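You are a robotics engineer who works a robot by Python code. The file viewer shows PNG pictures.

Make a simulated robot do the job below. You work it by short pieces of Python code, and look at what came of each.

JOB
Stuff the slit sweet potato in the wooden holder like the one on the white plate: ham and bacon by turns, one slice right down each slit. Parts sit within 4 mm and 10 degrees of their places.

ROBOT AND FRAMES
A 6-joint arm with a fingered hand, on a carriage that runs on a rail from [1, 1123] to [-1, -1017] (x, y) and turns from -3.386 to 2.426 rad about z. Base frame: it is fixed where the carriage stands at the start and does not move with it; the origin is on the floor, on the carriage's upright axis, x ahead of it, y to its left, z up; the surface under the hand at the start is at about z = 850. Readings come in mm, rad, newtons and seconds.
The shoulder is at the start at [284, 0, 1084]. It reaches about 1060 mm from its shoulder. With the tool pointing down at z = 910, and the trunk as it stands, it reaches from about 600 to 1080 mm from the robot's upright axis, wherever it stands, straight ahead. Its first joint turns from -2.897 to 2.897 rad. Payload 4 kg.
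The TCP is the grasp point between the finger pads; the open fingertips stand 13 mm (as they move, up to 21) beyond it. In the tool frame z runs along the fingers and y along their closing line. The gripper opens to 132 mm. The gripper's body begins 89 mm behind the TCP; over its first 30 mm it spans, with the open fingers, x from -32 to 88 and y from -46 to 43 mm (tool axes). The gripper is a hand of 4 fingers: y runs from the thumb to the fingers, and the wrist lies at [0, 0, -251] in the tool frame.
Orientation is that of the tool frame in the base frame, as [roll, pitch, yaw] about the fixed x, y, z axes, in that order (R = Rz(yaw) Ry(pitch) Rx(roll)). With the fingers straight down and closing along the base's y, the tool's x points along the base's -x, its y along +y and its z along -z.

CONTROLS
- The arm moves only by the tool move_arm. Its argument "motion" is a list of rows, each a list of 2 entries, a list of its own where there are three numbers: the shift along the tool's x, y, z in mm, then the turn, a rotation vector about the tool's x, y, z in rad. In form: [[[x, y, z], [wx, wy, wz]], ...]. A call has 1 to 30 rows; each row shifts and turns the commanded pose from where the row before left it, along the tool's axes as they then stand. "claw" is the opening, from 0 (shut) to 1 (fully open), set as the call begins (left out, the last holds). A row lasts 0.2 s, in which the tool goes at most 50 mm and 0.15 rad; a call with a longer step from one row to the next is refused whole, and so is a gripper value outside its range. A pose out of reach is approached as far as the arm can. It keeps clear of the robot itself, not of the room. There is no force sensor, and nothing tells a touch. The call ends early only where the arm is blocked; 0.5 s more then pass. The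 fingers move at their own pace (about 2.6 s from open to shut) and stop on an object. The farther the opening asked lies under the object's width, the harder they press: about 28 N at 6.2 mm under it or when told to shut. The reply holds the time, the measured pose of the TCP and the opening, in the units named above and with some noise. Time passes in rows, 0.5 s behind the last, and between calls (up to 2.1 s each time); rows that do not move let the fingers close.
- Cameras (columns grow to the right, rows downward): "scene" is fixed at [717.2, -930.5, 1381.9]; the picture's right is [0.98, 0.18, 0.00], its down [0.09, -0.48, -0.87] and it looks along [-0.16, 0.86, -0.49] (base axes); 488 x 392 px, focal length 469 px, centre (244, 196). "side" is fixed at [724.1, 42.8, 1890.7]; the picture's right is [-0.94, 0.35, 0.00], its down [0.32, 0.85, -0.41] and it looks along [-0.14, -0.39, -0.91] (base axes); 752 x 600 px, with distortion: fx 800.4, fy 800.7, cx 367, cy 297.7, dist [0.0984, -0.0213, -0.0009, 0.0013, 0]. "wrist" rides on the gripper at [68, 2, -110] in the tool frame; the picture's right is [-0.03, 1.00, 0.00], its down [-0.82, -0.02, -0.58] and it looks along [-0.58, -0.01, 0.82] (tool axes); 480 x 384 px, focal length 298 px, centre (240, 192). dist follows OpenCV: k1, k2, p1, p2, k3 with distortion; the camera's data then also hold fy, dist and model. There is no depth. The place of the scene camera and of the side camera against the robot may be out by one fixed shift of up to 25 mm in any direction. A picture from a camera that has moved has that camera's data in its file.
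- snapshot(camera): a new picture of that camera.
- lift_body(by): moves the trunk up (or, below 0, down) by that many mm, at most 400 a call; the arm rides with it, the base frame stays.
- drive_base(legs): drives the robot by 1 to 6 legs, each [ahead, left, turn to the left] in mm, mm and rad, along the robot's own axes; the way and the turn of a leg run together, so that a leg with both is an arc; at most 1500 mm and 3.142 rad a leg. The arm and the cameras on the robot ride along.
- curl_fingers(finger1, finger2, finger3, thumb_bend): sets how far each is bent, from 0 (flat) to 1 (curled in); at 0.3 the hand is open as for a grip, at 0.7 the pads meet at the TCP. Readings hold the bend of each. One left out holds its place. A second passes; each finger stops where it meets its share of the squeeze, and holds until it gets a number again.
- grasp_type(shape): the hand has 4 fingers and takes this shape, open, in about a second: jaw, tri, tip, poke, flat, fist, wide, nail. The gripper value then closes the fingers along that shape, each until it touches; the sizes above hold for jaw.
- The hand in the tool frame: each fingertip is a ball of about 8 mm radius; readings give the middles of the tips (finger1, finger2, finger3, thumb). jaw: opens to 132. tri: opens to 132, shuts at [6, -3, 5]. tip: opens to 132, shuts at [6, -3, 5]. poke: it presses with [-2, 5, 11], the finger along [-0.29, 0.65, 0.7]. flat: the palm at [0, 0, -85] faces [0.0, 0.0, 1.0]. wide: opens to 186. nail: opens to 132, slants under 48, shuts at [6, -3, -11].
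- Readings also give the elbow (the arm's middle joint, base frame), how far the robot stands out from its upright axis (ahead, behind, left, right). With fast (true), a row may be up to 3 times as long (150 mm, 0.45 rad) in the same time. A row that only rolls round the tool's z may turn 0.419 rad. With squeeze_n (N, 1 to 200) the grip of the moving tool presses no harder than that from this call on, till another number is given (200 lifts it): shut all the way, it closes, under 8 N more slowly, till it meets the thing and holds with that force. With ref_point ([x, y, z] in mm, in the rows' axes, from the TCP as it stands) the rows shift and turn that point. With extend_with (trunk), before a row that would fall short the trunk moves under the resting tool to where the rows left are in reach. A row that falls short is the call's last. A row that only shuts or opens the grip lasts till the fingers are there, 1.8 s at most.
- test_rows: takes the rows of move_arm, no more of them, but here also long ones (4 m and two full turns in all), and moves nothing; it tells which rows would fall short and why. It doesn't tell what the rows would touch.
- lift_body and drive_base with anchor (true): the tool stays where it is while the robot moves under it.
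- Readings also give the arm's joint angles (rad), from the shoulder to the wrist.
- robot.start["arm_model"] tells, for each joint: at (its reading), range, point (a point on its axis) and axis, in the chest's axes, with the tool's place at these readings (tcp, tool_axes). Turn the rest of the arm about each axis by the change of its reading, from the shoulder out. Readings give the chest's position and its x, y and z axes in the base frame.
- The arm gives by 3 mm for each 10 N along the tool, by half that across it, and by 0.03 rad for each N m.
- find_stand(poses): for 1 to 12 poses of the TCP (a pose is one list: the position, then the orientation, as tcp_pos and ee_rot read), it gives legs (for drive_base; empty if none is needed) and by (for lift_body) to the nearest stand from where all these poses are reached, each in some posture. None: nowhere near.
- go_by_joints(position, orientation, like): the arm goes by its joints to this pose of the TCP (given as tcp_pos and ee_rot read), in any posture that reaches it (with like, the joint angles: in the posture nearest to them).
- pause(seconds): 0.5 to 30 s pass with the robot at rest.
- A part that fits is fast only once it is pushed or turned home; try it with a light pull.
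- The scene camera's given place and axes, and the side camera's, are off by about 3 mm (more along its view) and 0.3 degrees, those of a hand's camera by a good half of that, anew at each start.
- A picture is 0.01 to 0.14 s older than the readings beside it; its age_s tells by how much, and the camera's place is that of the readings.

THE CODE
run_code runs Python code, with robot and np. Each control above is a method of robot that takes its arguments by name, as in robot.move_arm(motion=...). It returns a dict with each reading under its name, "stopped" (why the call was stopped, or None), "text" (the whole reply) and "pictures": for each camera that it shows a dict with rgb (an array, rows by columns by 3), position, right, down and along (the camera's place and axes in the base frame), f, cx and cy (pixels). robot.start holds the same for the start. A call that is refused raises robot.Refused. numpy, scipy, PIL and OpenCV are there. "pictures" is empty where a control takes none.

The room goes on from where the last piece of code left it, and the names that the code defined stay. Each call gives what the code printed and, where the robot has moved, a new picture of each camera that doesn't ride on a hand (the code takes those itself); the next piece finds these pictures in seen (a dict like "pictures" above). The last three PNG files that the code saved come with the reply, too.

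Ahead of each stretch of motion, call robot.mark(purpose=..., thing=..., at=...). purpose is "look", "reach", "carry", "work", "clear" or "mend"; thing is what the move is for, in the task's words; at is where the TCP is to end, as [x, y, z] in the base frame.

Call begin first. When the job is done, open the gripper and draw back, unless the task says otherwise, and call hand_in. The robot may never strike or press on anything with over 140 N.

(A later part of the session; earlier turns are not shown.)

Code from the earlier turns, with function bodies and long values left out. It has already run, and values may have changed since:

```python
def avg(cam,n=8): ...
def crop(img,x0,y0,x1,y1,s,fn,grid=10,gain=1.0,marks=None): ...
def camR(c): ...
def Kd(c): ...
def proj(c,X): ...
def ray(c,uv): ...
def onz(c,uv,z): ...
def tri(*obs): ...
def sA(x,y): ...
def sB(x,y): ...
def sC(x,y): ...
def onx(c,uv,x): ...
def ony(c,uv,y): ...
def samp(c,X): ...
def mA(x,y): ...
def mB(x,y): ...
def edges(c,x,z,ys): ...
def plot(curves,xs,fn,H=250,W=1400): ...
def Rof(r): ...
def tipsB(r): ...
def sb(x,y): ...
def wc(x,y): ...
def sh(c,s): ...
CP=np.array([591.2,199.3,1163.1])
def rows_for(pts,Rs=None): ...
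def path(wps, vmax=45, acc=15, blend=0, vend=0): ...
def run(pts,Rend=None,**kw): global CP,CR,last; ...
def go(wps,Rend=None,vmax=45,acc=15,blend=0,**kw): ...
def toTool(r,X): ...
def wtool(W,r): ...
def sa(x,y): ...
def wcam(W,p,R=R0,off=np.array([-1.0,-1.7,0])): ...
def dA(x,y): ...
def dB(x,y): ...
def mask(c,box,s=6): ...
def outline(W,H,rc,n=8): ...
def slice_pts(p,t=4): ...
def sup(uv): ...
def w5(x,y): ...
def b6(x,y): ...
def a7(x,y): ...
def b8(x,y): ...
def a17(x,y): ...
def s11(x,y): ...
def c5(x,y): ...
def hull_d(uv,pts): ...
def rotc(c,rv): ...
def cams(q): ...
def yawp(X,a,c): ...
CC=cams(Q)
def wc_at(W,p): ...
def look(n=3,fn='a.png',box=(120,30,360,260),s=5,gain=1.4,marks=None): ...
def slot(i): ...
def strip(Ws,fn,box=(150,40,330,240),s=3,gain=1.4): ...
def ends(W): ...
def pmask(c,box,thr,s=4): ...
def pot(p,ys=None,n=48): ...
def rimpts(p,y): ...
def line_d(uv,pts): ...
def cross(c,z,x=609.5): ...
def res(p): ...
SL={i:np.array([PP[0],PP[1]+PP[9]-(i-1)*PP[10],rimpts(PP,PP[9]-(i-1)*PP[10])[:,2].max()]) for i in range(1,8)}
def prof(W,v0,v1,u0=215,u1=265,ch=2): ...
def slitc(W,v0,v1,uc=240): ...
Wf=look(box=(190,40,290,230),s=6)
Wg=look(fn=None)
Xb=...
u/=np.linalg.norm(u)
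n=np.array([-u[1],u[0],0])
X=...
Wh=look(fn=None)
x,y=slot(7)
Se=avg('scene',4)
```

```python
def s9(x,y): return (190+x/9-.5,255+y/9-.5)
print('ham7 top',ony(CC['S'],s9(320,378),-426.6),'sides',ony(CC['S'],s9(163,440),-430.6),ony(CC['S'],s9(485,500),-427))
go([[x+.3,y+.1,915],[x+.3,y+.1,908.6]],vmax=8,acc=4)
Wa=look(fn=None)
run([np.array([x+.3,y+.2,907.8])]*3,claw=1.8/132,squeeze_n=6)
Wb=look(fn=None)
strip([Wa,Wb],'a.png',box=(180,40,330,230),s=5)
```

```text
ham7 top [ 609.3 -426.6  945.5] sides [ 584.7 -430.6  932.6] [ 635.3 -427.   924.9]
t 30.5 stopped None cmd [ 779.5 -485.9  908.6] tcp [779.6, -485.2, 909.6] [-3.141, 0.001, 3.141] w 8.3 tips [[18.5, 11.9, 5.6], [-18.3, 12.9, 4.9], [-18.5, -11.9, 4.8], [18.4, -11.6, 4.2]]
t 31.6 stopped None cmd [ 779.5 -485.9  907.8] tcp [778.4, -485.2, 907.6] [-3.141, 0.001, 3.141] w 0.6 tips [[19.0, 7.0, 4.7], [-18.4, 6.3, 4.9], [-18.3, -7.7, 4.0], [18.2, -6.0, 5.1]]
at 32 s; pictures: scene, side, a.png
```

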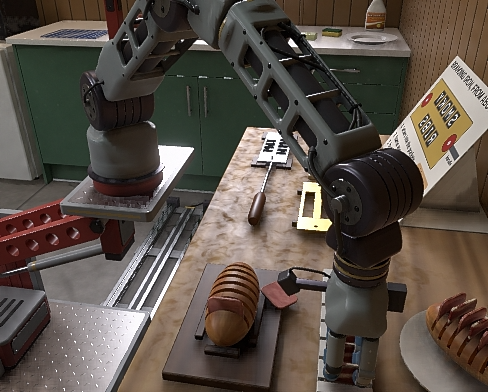

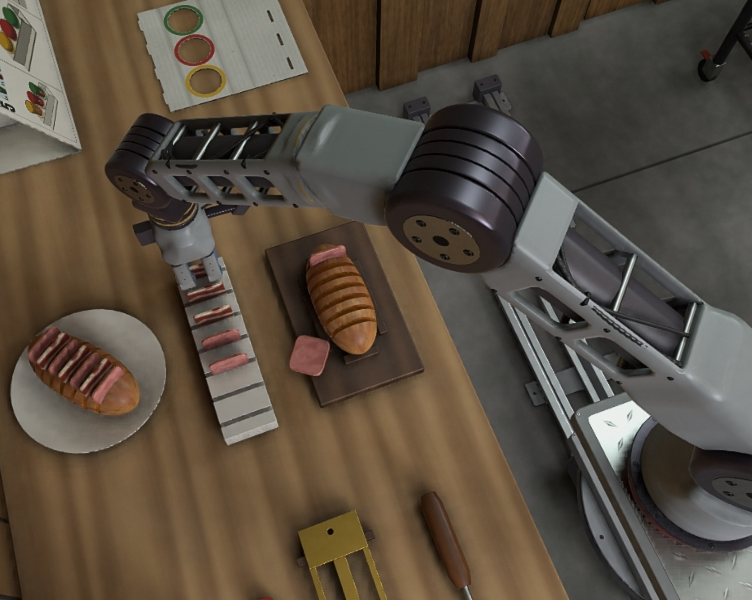

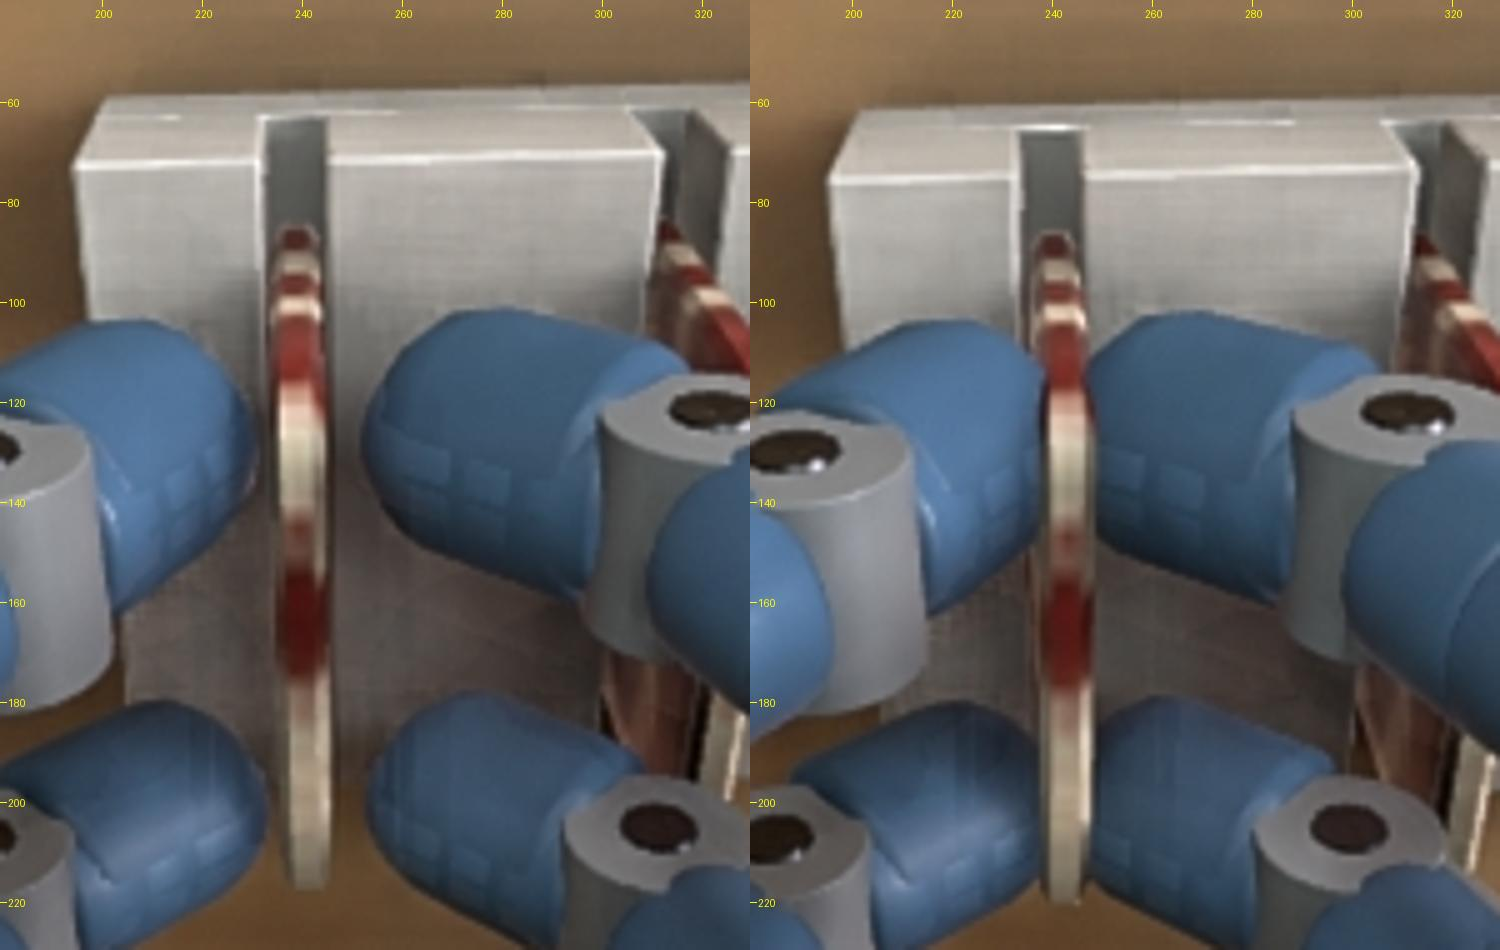

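```python
robot.mark(purpose='carry',thing='bacon slice',at=[609.7,-411.6,957])
go([[x+.3,y+.2,918]],vmax=5,acc=4)
Wc=look(fn=None)
strip([Wb,Wc],'a.png',box=(180,40,330,230),s=5)
```

```text
t 32.6 stopped None cmd [ 779.5 -485.9  918. ] tcp [779.7, -484.3, 918.1] [-3.141, 0.001, 3.141] w 0.7 tips [[19.0, 7.0, 4.7], [-18.4, 6.3, 4.9], [-18.3, -7.7, 4.0], [18.2, -6.0, 5.1]]
at 33 s; pictures: scene, side, a.png
```

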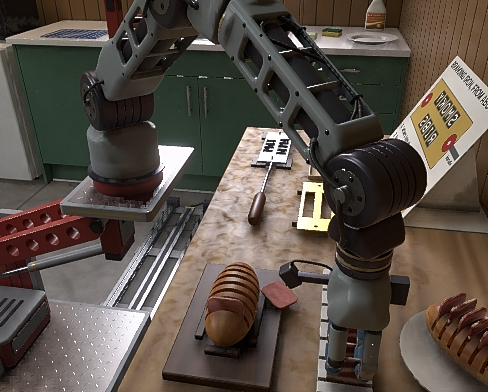

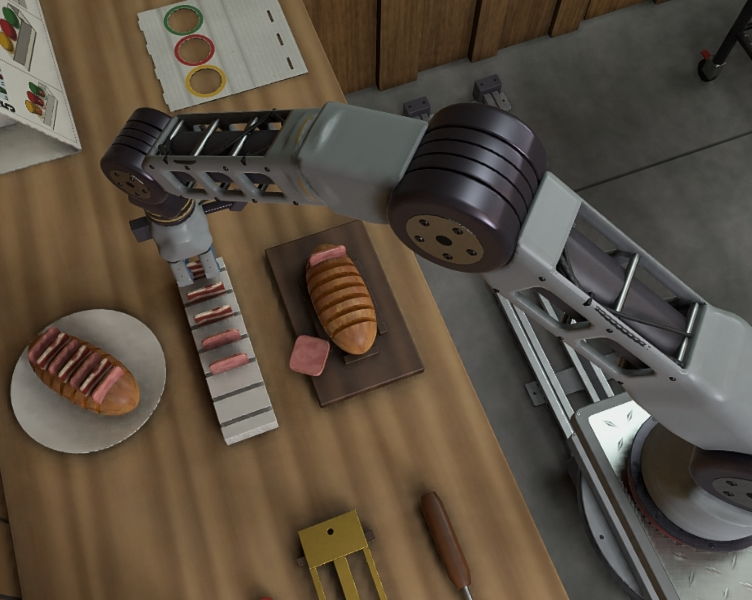

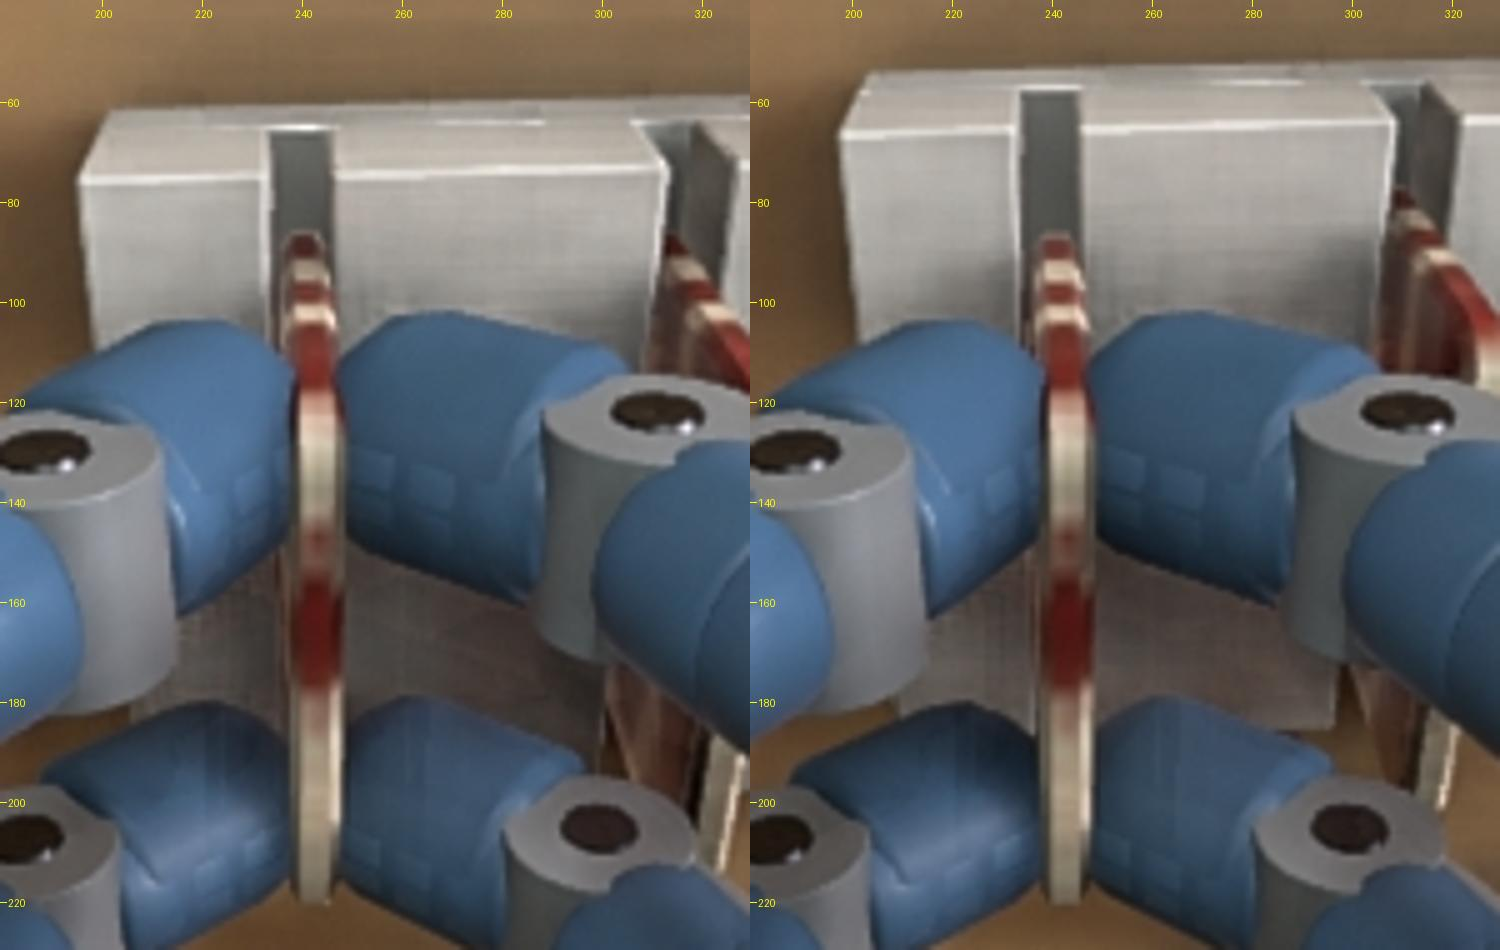

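```python
go([[x+.3,y+.2,1004],[609.0,-412.3,1004],[609.0,-412.3,981]],vmax=22,acc=4,blend=[45,14])
We=look(box=(170,40,310,230),s=6)
print([slitc(We,v,v+5) for v in(58,68,78)])
```

```text
t 36.5 stopped None cmd [ 609.  -412.3  981. ] tcp [609.6, -409.8, 980.9] [-3.141, 0.001, 3.141] w 0.8 tips [[19.0, 7.0, 4.7], [-18.4, 6.3, 4.9], [-18.3, -7.7, 4.0], [18.2, -6.0, 5.1]]
[(np.float64(233.6), np.float64(242.5), np.float64(238.0)), (np.float64(233.4), np.float64(243.1), np.float64(238.2)), (np.float64(232.4), np.float64(243.6), np.float64(238.0))]
at 37 s; pictures: scene, side, a.png
```

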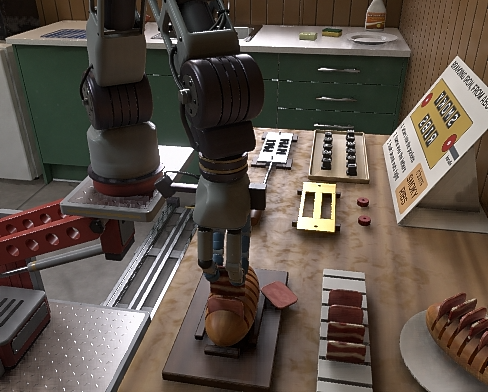

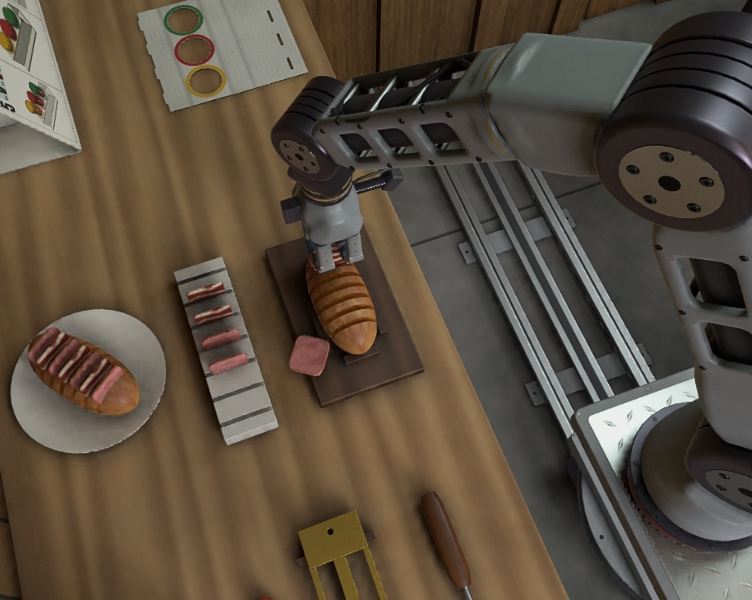

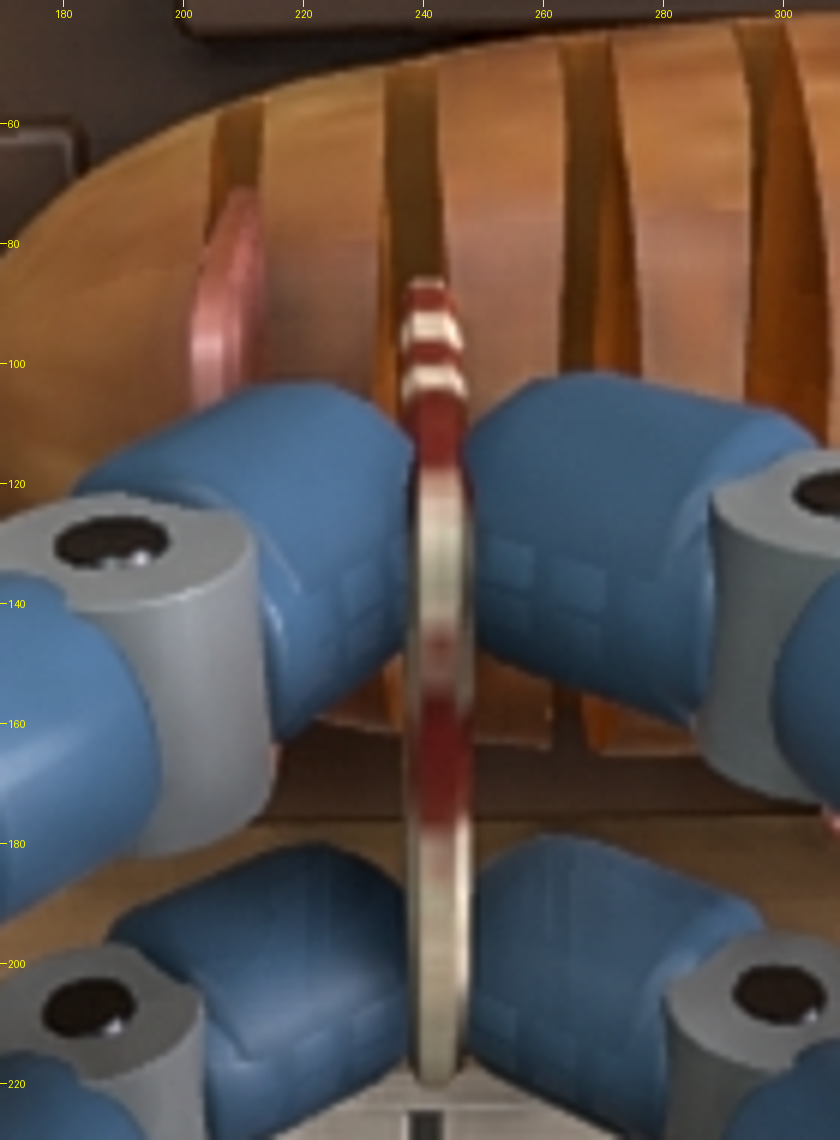

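```python
run([np.array(p) for p in [[609.2,-412.7,980],[609.2,-412.7,978],[609.3,-412.6,975],[609.3,-412.4,971],[609.4,-412.2,966],[609.5,-412.0,962],[609.5,-412.0,959.5]]])
Wf=look(box=(170,40,310,230),s=6)
print([slitc(Wf,v,v+5) for v in(62,70,78)])
```

```text
t 38.2 stopped None cmd [ 609.5 -412.   959.5] tcp [608.8, -410.8, 960.4] [-3.141, 0.001, 3.141] w 0.8 tips [[19.0, 7.0, 4.7], [-18.4, 6.3, 4.9], [-18.3, -7.7, 4.0], [18.2, -6.0, 5.1]]
[(np.float64(232.6), np.float64(242.5), np.float64(237.5)), (np.float64(232.7), np.float64(242.5), np.float64(237.6)), (np.float64(232.6), np.float64(243.1), np.float64(237.8))]
at 38 s; pictures: scene, side, a.png
```

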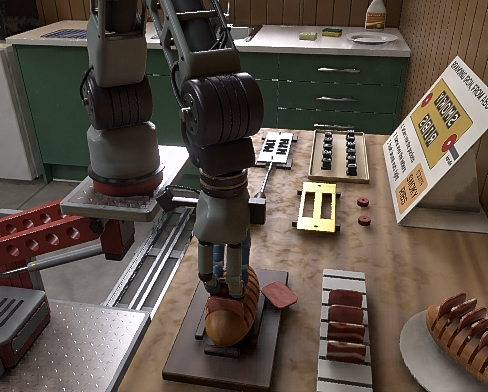

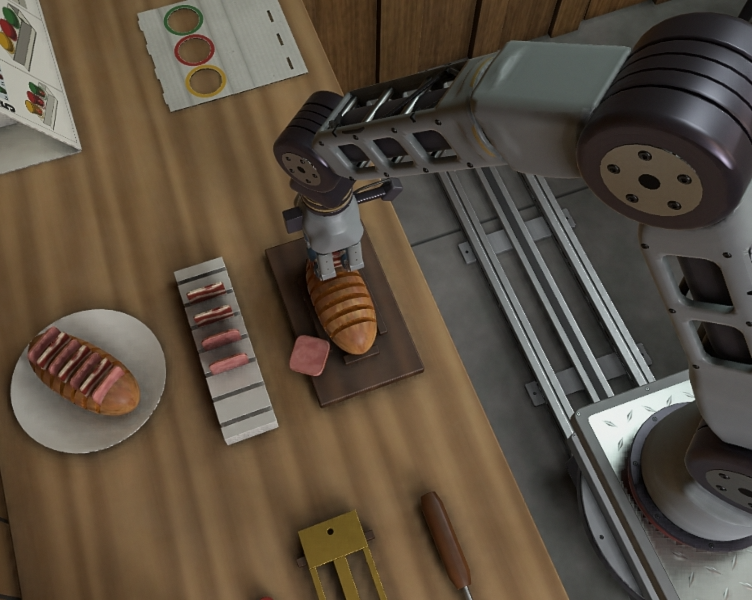

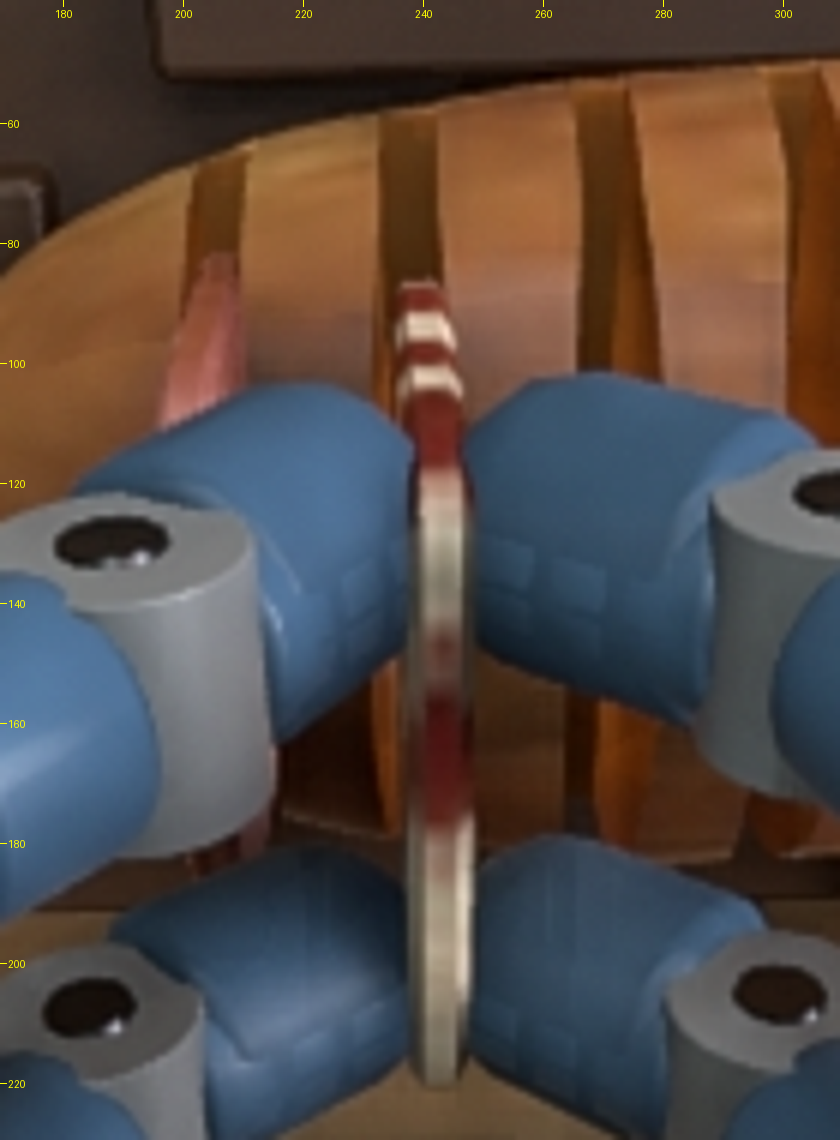

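```python
run([np.array([609.9,-413.3,958.5])])
robot.mark(purpose='clear',thing='bacon slice',at=[609.9,-413,975])
run([CP.copy()]+path([[609.9,-413.3,975]],vmax=10,acc=4),claw=9/132)
Wi=look(box=(160,40,330,230),s=5)
Se=avg('scene',4);crop(Se['rgb'],190,255,275,355,9,'c.png',gain=1.5)
```

```text
t 38.7 stopped None cmd [ 609.9 -413.3  958.5] tcp [609.2, -413.0, 960.1] [-3.141, 0.001, 3.141] w 0.8 tips [[19.0, 7.0, 4.7], [-18.4, 6.3, 4.9], [-18.3, -7.7, 4.0], [18.2, -6.0, 5.1]]
t 40.8 stopped None cmd [ 609.9 -413.3  975. ] tcp [608.7, -412.7, 975.0] [-3.141, 0.001, 3.141] w 9.3 tips [[17.1, 12.3, 5.5], [-18.0, 11.8, 5.5], [-17.9, -12.3, 5.3], [17.9, -12.5, 4.6]]
at 41 s; pictures: scene, side, a.png, c.png
```

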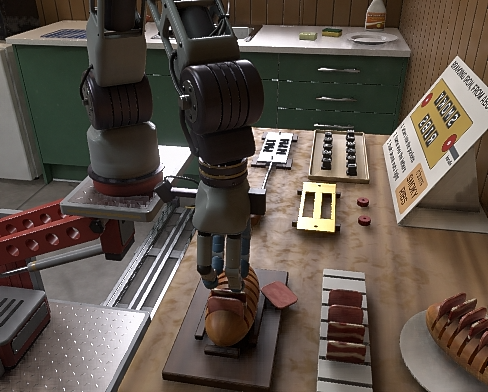

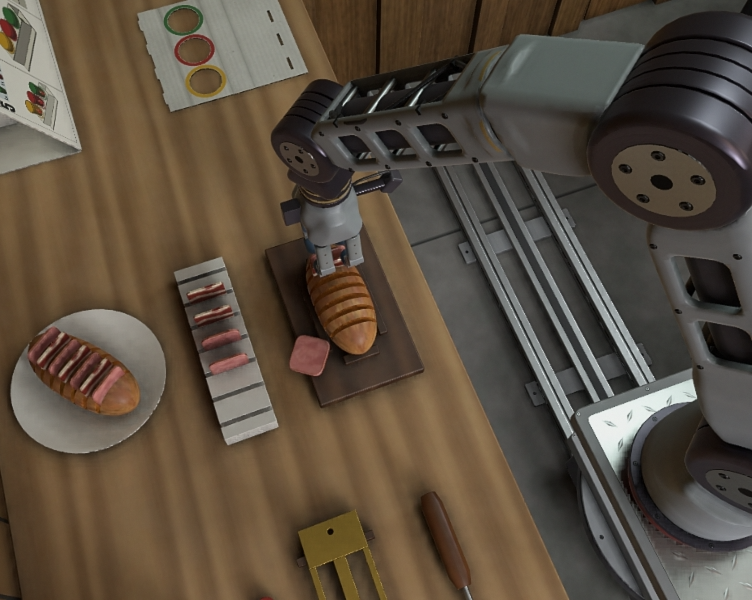

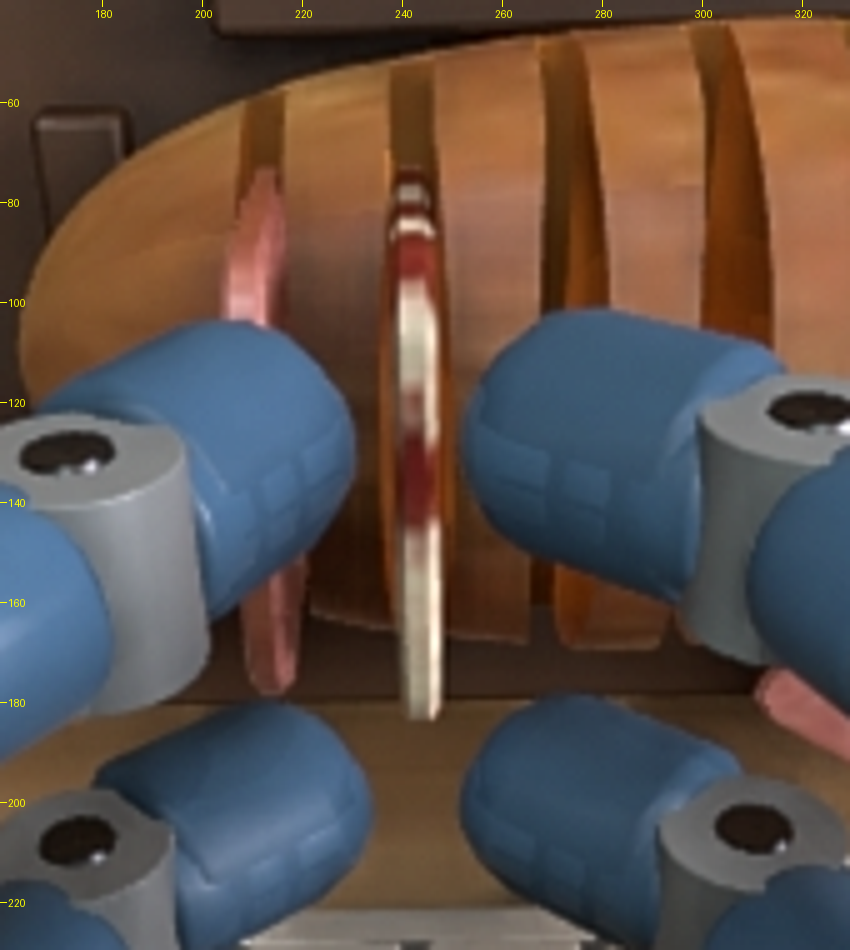

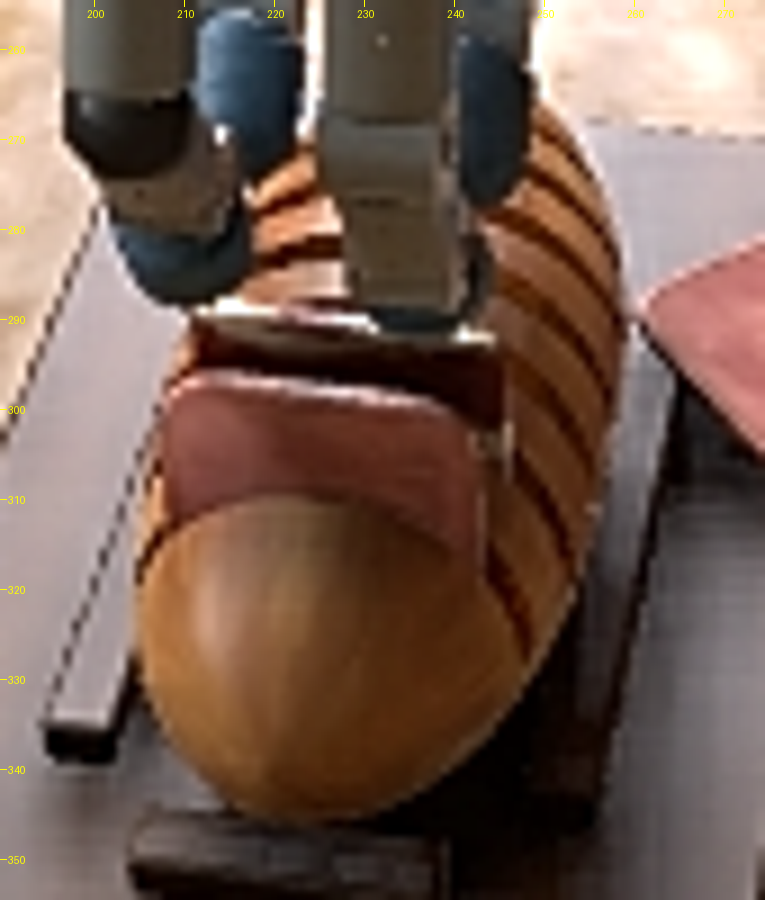

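```python
print('bacon6 top',ony(CC['S'],s9(330,311),-409.6),'sides',ony(CC['S'],s9(190,335),-413.6),ony(CC['S'],s9(512,400),-410))
def reach(i,name,dy):
    x,y=slot(i)
    robot.mark(purpose='reach',thing=name,at=[round(x,1),round(y,1),908])
    go([[x,y+dy,CP[2]+5],[x,y+dy,928]],vmax=35,acc=9,blend=35)
    return look(fn='b.png',box=(160,40,330,230),s=5)
Wj=reach(3,'ham slice',.3)
```

```text
bacon6 top [ 607.2 -409.6  944.4] sides [ 585.2 -413.6  939.6] [ 636.6 -410.   930.8]
t 43.3 stopped None cmd [ 779.5 -341.8  928. ] tcp [781.1, -342.0, 929.0] [-3.141, 0.001, 3.141] w 9.3 tips [[17.1, 12.3, 5.5], [-18.0, 11.8, 5.5], [-17.9, -12.3, 5.3], [17.9, -12.5, 4.6]]
at 43 s; pictures: scene, side, b.png
```

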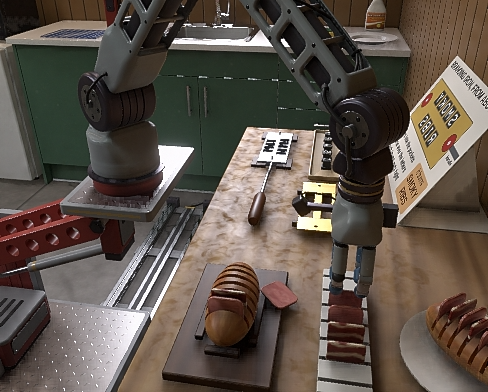

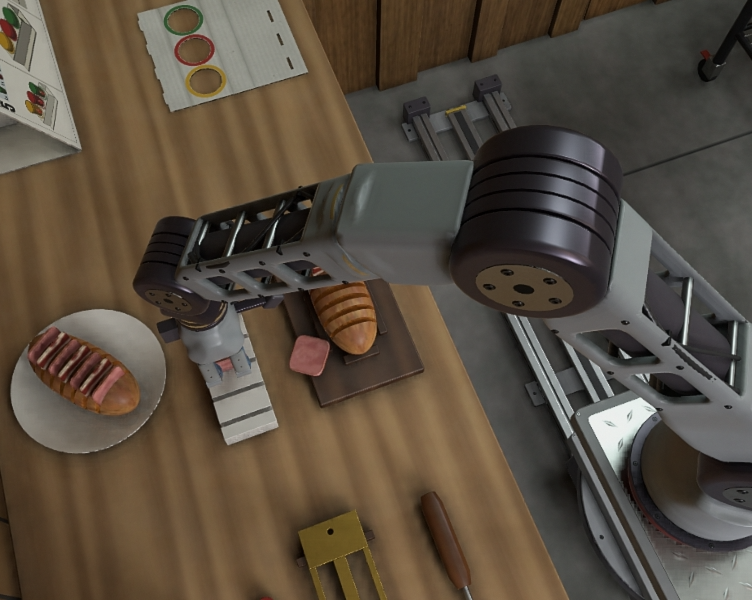

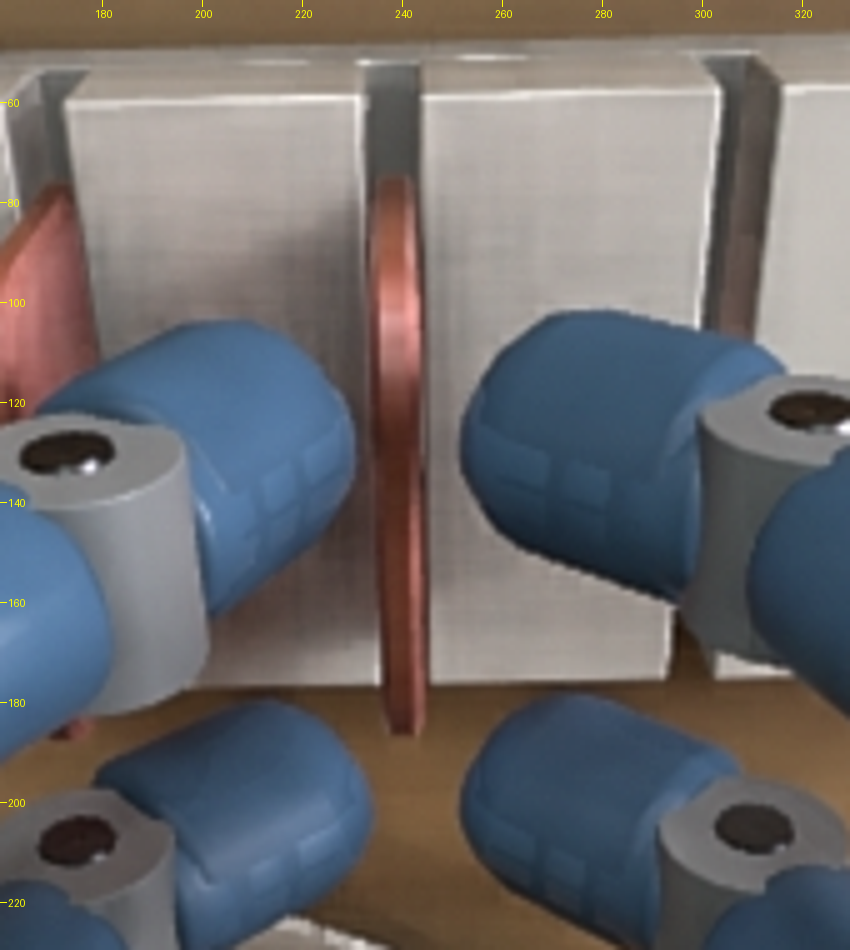

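```python
def grip(x,y,z=907.5):
    go([[x,y,918],[x,y,z+.8]],vmax=8,acc=4)
    Wa=look(n=2,fn=None)
    run([np.array([x,y,z])]*2,claw=1.8/132,squeeze_n=6)
    Wb=look(n=2,fn=None)
    strip([Wa,Wb],'a.png',box=(180,40,310,230),s=5);return Wb
x,y=slot(3)
Wb=grip(x-.5,y-.1,907.2)
```

```text
t 44.7 stopped None cmd [ 779.  -342.2  908. ] tcp [778.8, -339.4, 909.4] [-3.141, 0.001, 3.141] w 9.3 tips [[17.1, 12.3, 5.5], [-18.0, 11.8, 5.5], [-17.9, -12.3, 5.3], [17.9, -12.5, 4.6]]
t 45.9 stopped None cmd [ 779.  -342.2  907.2] tcp [779.2, -339.1, 907.6] [-3.141, 0.001, 3.141] w 1.7 tips [[17.8, 9.0, 5.3], [-18.0, 8.5, 4.6], [-17.7, -8.1, 4.6], [18.9, -7.9, 5.4]]
at 46 s; pictures: scene, side, a.png
```

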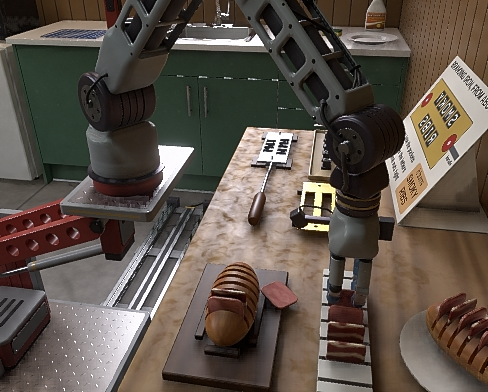

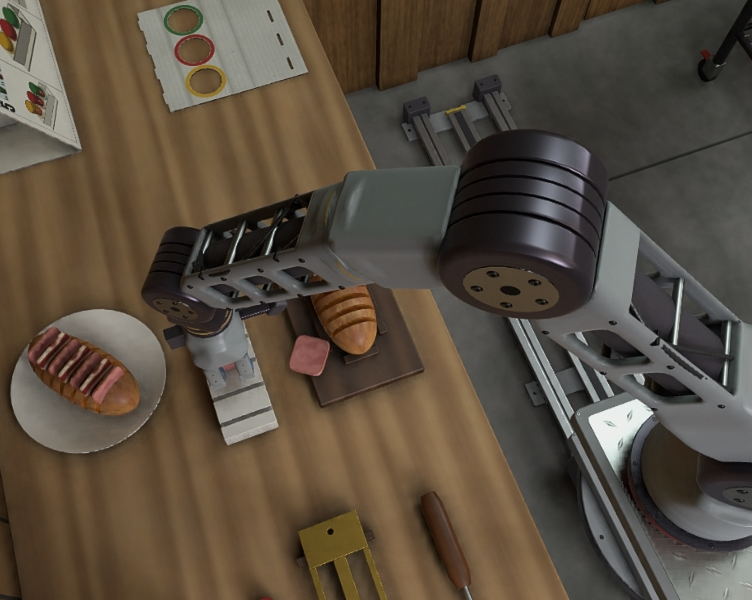

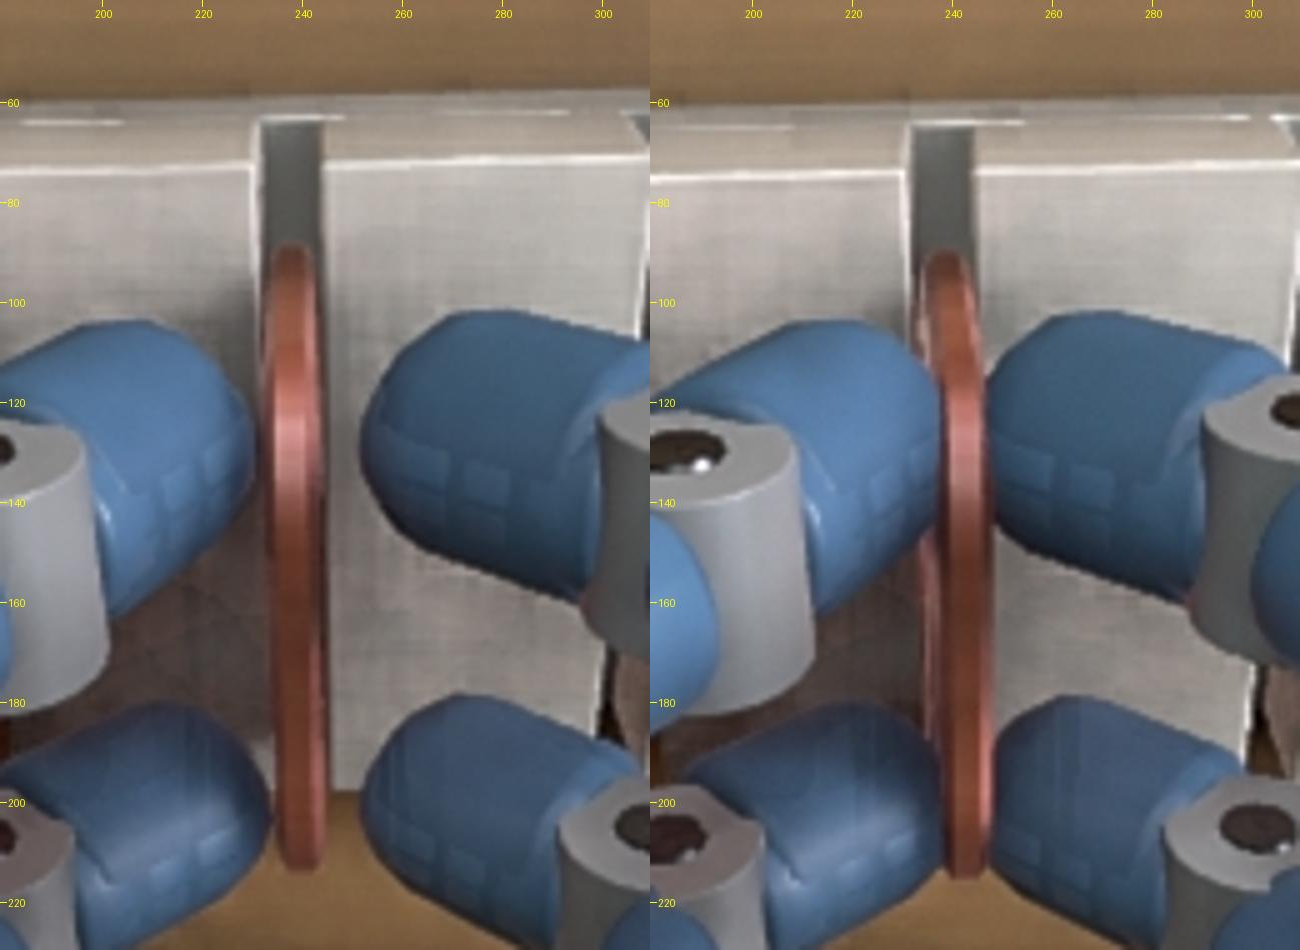

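```python
def carry(x,y,i,name,dy=-1.4,dx=-.5):
    X,Y,Z=SL[i]
    robot.mark(purpose='carry',thing=name,at=[round(X,1),round(Y,1),959])
    go([[x,y,925],[x,y,1004],[X+dx,Y+dy,1004],[X+dx,Y+dy,983]],vmax=22,acc=4,blend=[5,45,14])
    W=look(box=(170,40,310,230),s=6)
    print([slitc(W,v,v+5) for v in(58,68,78)]);return W
We=carry(x-.3,y-1,5,'ham slice')
```

```text
t 49.8 stopped None cmd [ 609.2 -396.   983. ] tcp [611.2, -395.5, 983.0] [-3.141, 0.001, 3.141] w 1.8 tips [[17.8, 9.0, 5.3], [-18.0, 8.5, 4.6], [-17.7, -8.1, 4.6], [18.9, -7.9, 5.4]]
[(np.float64(237.5), np.float64(246.4), np.float64(241.9)), (np.float64(237.4), np.float64(247.4), np.float64(242.4)), (np.float64(236.6), np.float64(248.2), np.float64(242.4))]
at 50 s; pictures: scene, side, a.png
```

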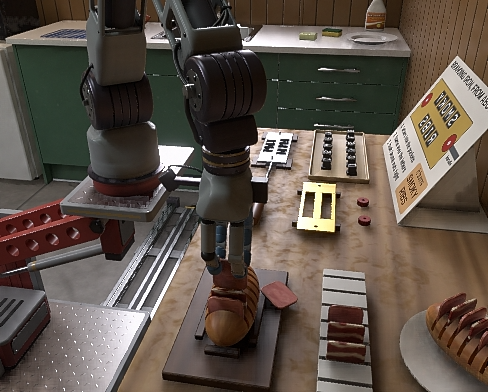

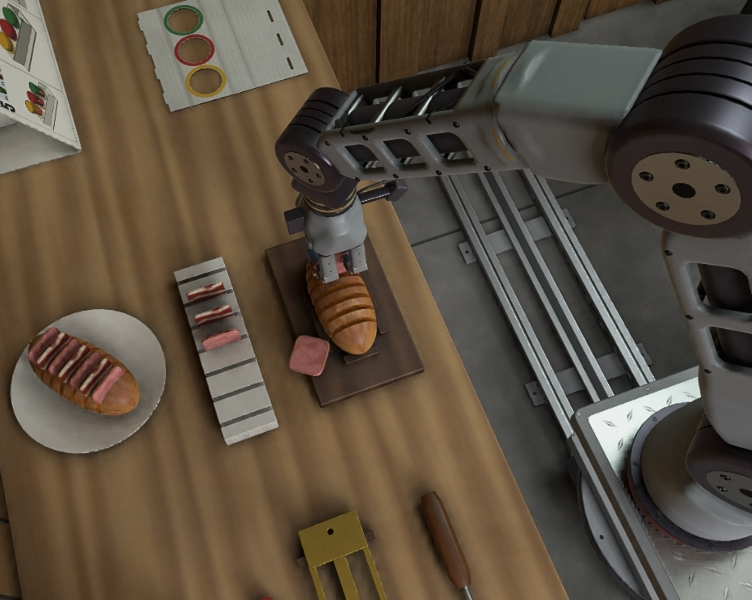

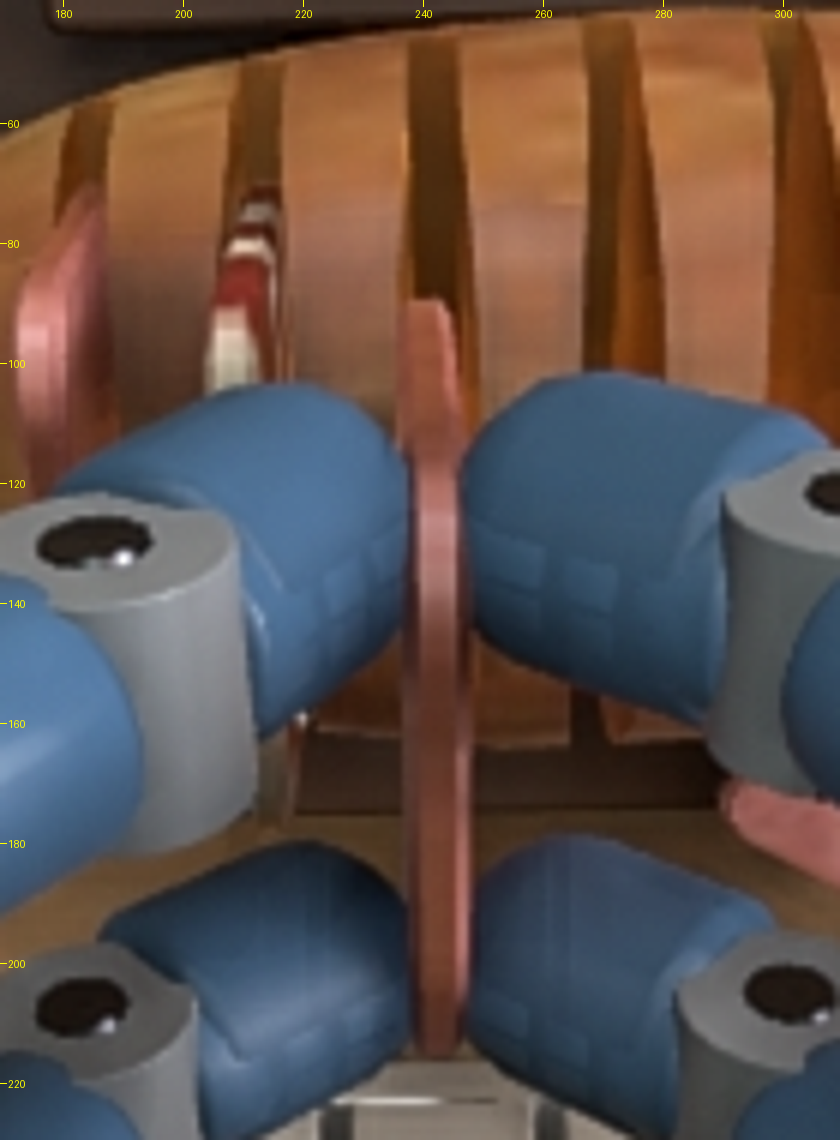

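```python
def insert(x,y,y2=None,z=959):
    y2=y if y2 is None else y2
    zs=[981.5,979,975.5,971,966,962,z]
    run([np.array([x,y+(y2-y)*k/6,zz]) for k,zz in enumerate(zs)])
    W=look(box=(170,40,310,230),s=6);print([slitc(W,v,v+5) for v in(62,70,78)]);return W
Wf=insert(608.7,-394.8,-395.0,958.5)
```

```text
t 51.7 stopped None cmd [ 608.7 -395.   958.5] tcp [609.0, -394.4, 957.6] [-3.141, 0.001, 3.141] w 1.8 tips [[17.8, 9.0, 5.3], [-18.0, 8.5, 4.6], [-17.7, -8.1, 4.6], [18.9, -7.9, 5.4]]
[(np.float64(235.4), np.float64(245.2), np.float64(240.3)), (np.float64(235.5), np.float64(245.3), np.float64(240.4)), (np.float64(235.5), np.float64(246.4), np.float64(240.9))]
at 52 s; pictures: scene, side, a.png
```

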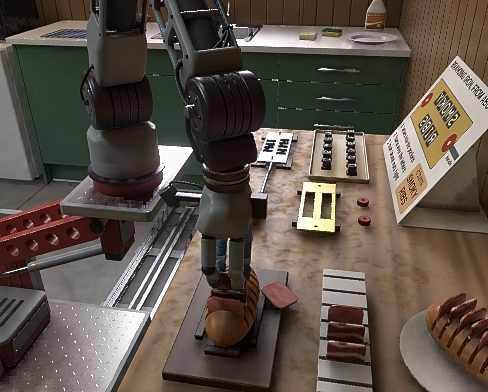

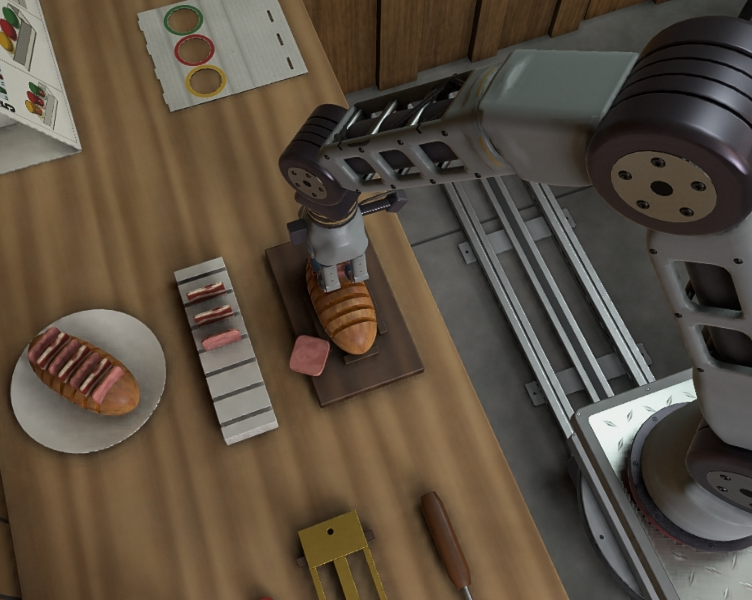

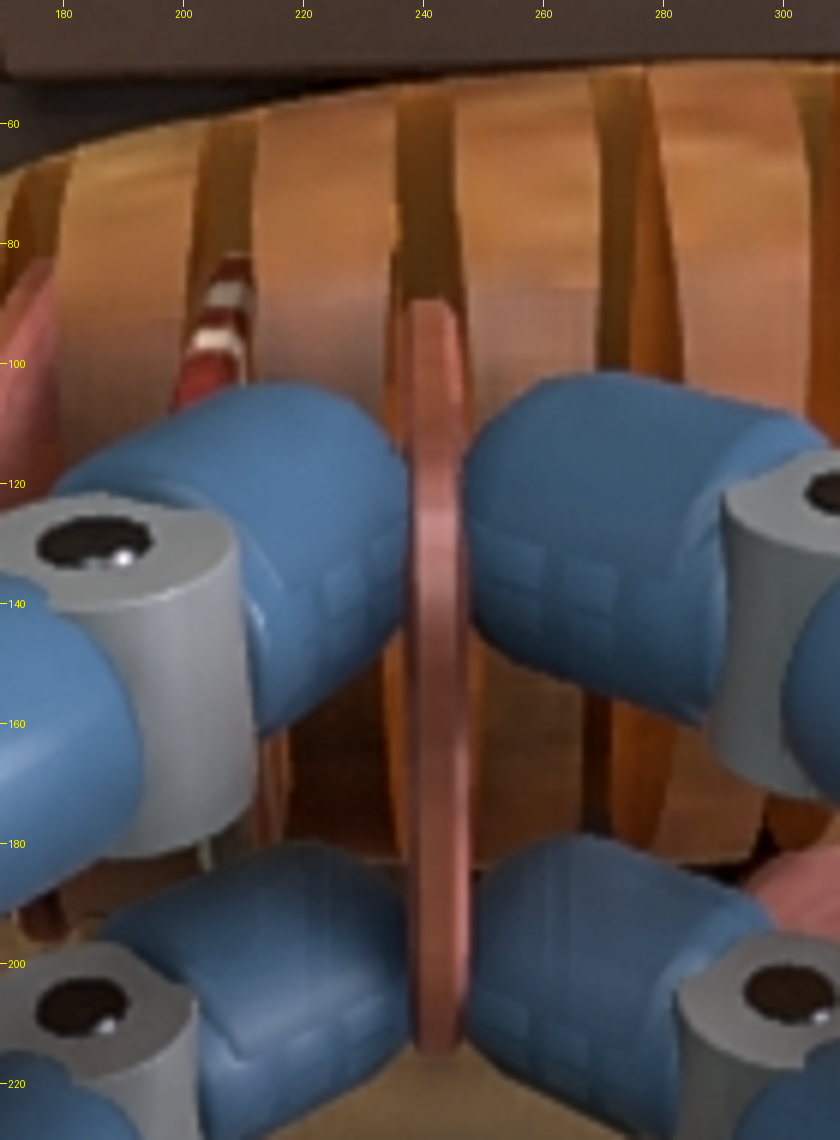

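```python
def release(name):
    robot.mark(purpose='clear',thing=name,at=[round(CP[0],1),round(CP[1],1),975])
    run([CP+[0,0,.5]]+path([[CP[0],CP[1],975]],vmax=10,acc=4),claw=9/132)
    return look(box=(130,40,330,230),s=5)
Wi=release('ham slice')
Wj=reach(6,'bacon slice',-.8)
Se=avg('scene',4);crop(Se['rgb'],190,255,275,355,9,'c.png',gain=1.5)
```

```text
t 53.8 stopped None cmd [ 608.7 -395.   975. ] tcp [610.1, -394.2, 975.2] [-3.141, 0.001, 3.141] w 9.0 tips [[17.5, 12.7, 4.9], [-18.1, 11.7, 5.0], [-18.7, -13.5, 5.3], [18.5, -12.0, 5.1]]
t 56.2 stopped None cmd [ 779.3 -450.9  928. ] tcp [781.3, -448.6, 929.0] [-3.141, 0.001, 3.141] w 9.0 tips [[17.5, 12.7, 4.9], [-18.1, 11.7, 5.0], [-18.7, -13.5, 5.3], [18.5, -12.0, 5.1]]
at 56 s; pictures: scene, side, a.png, b.png, c.png
```

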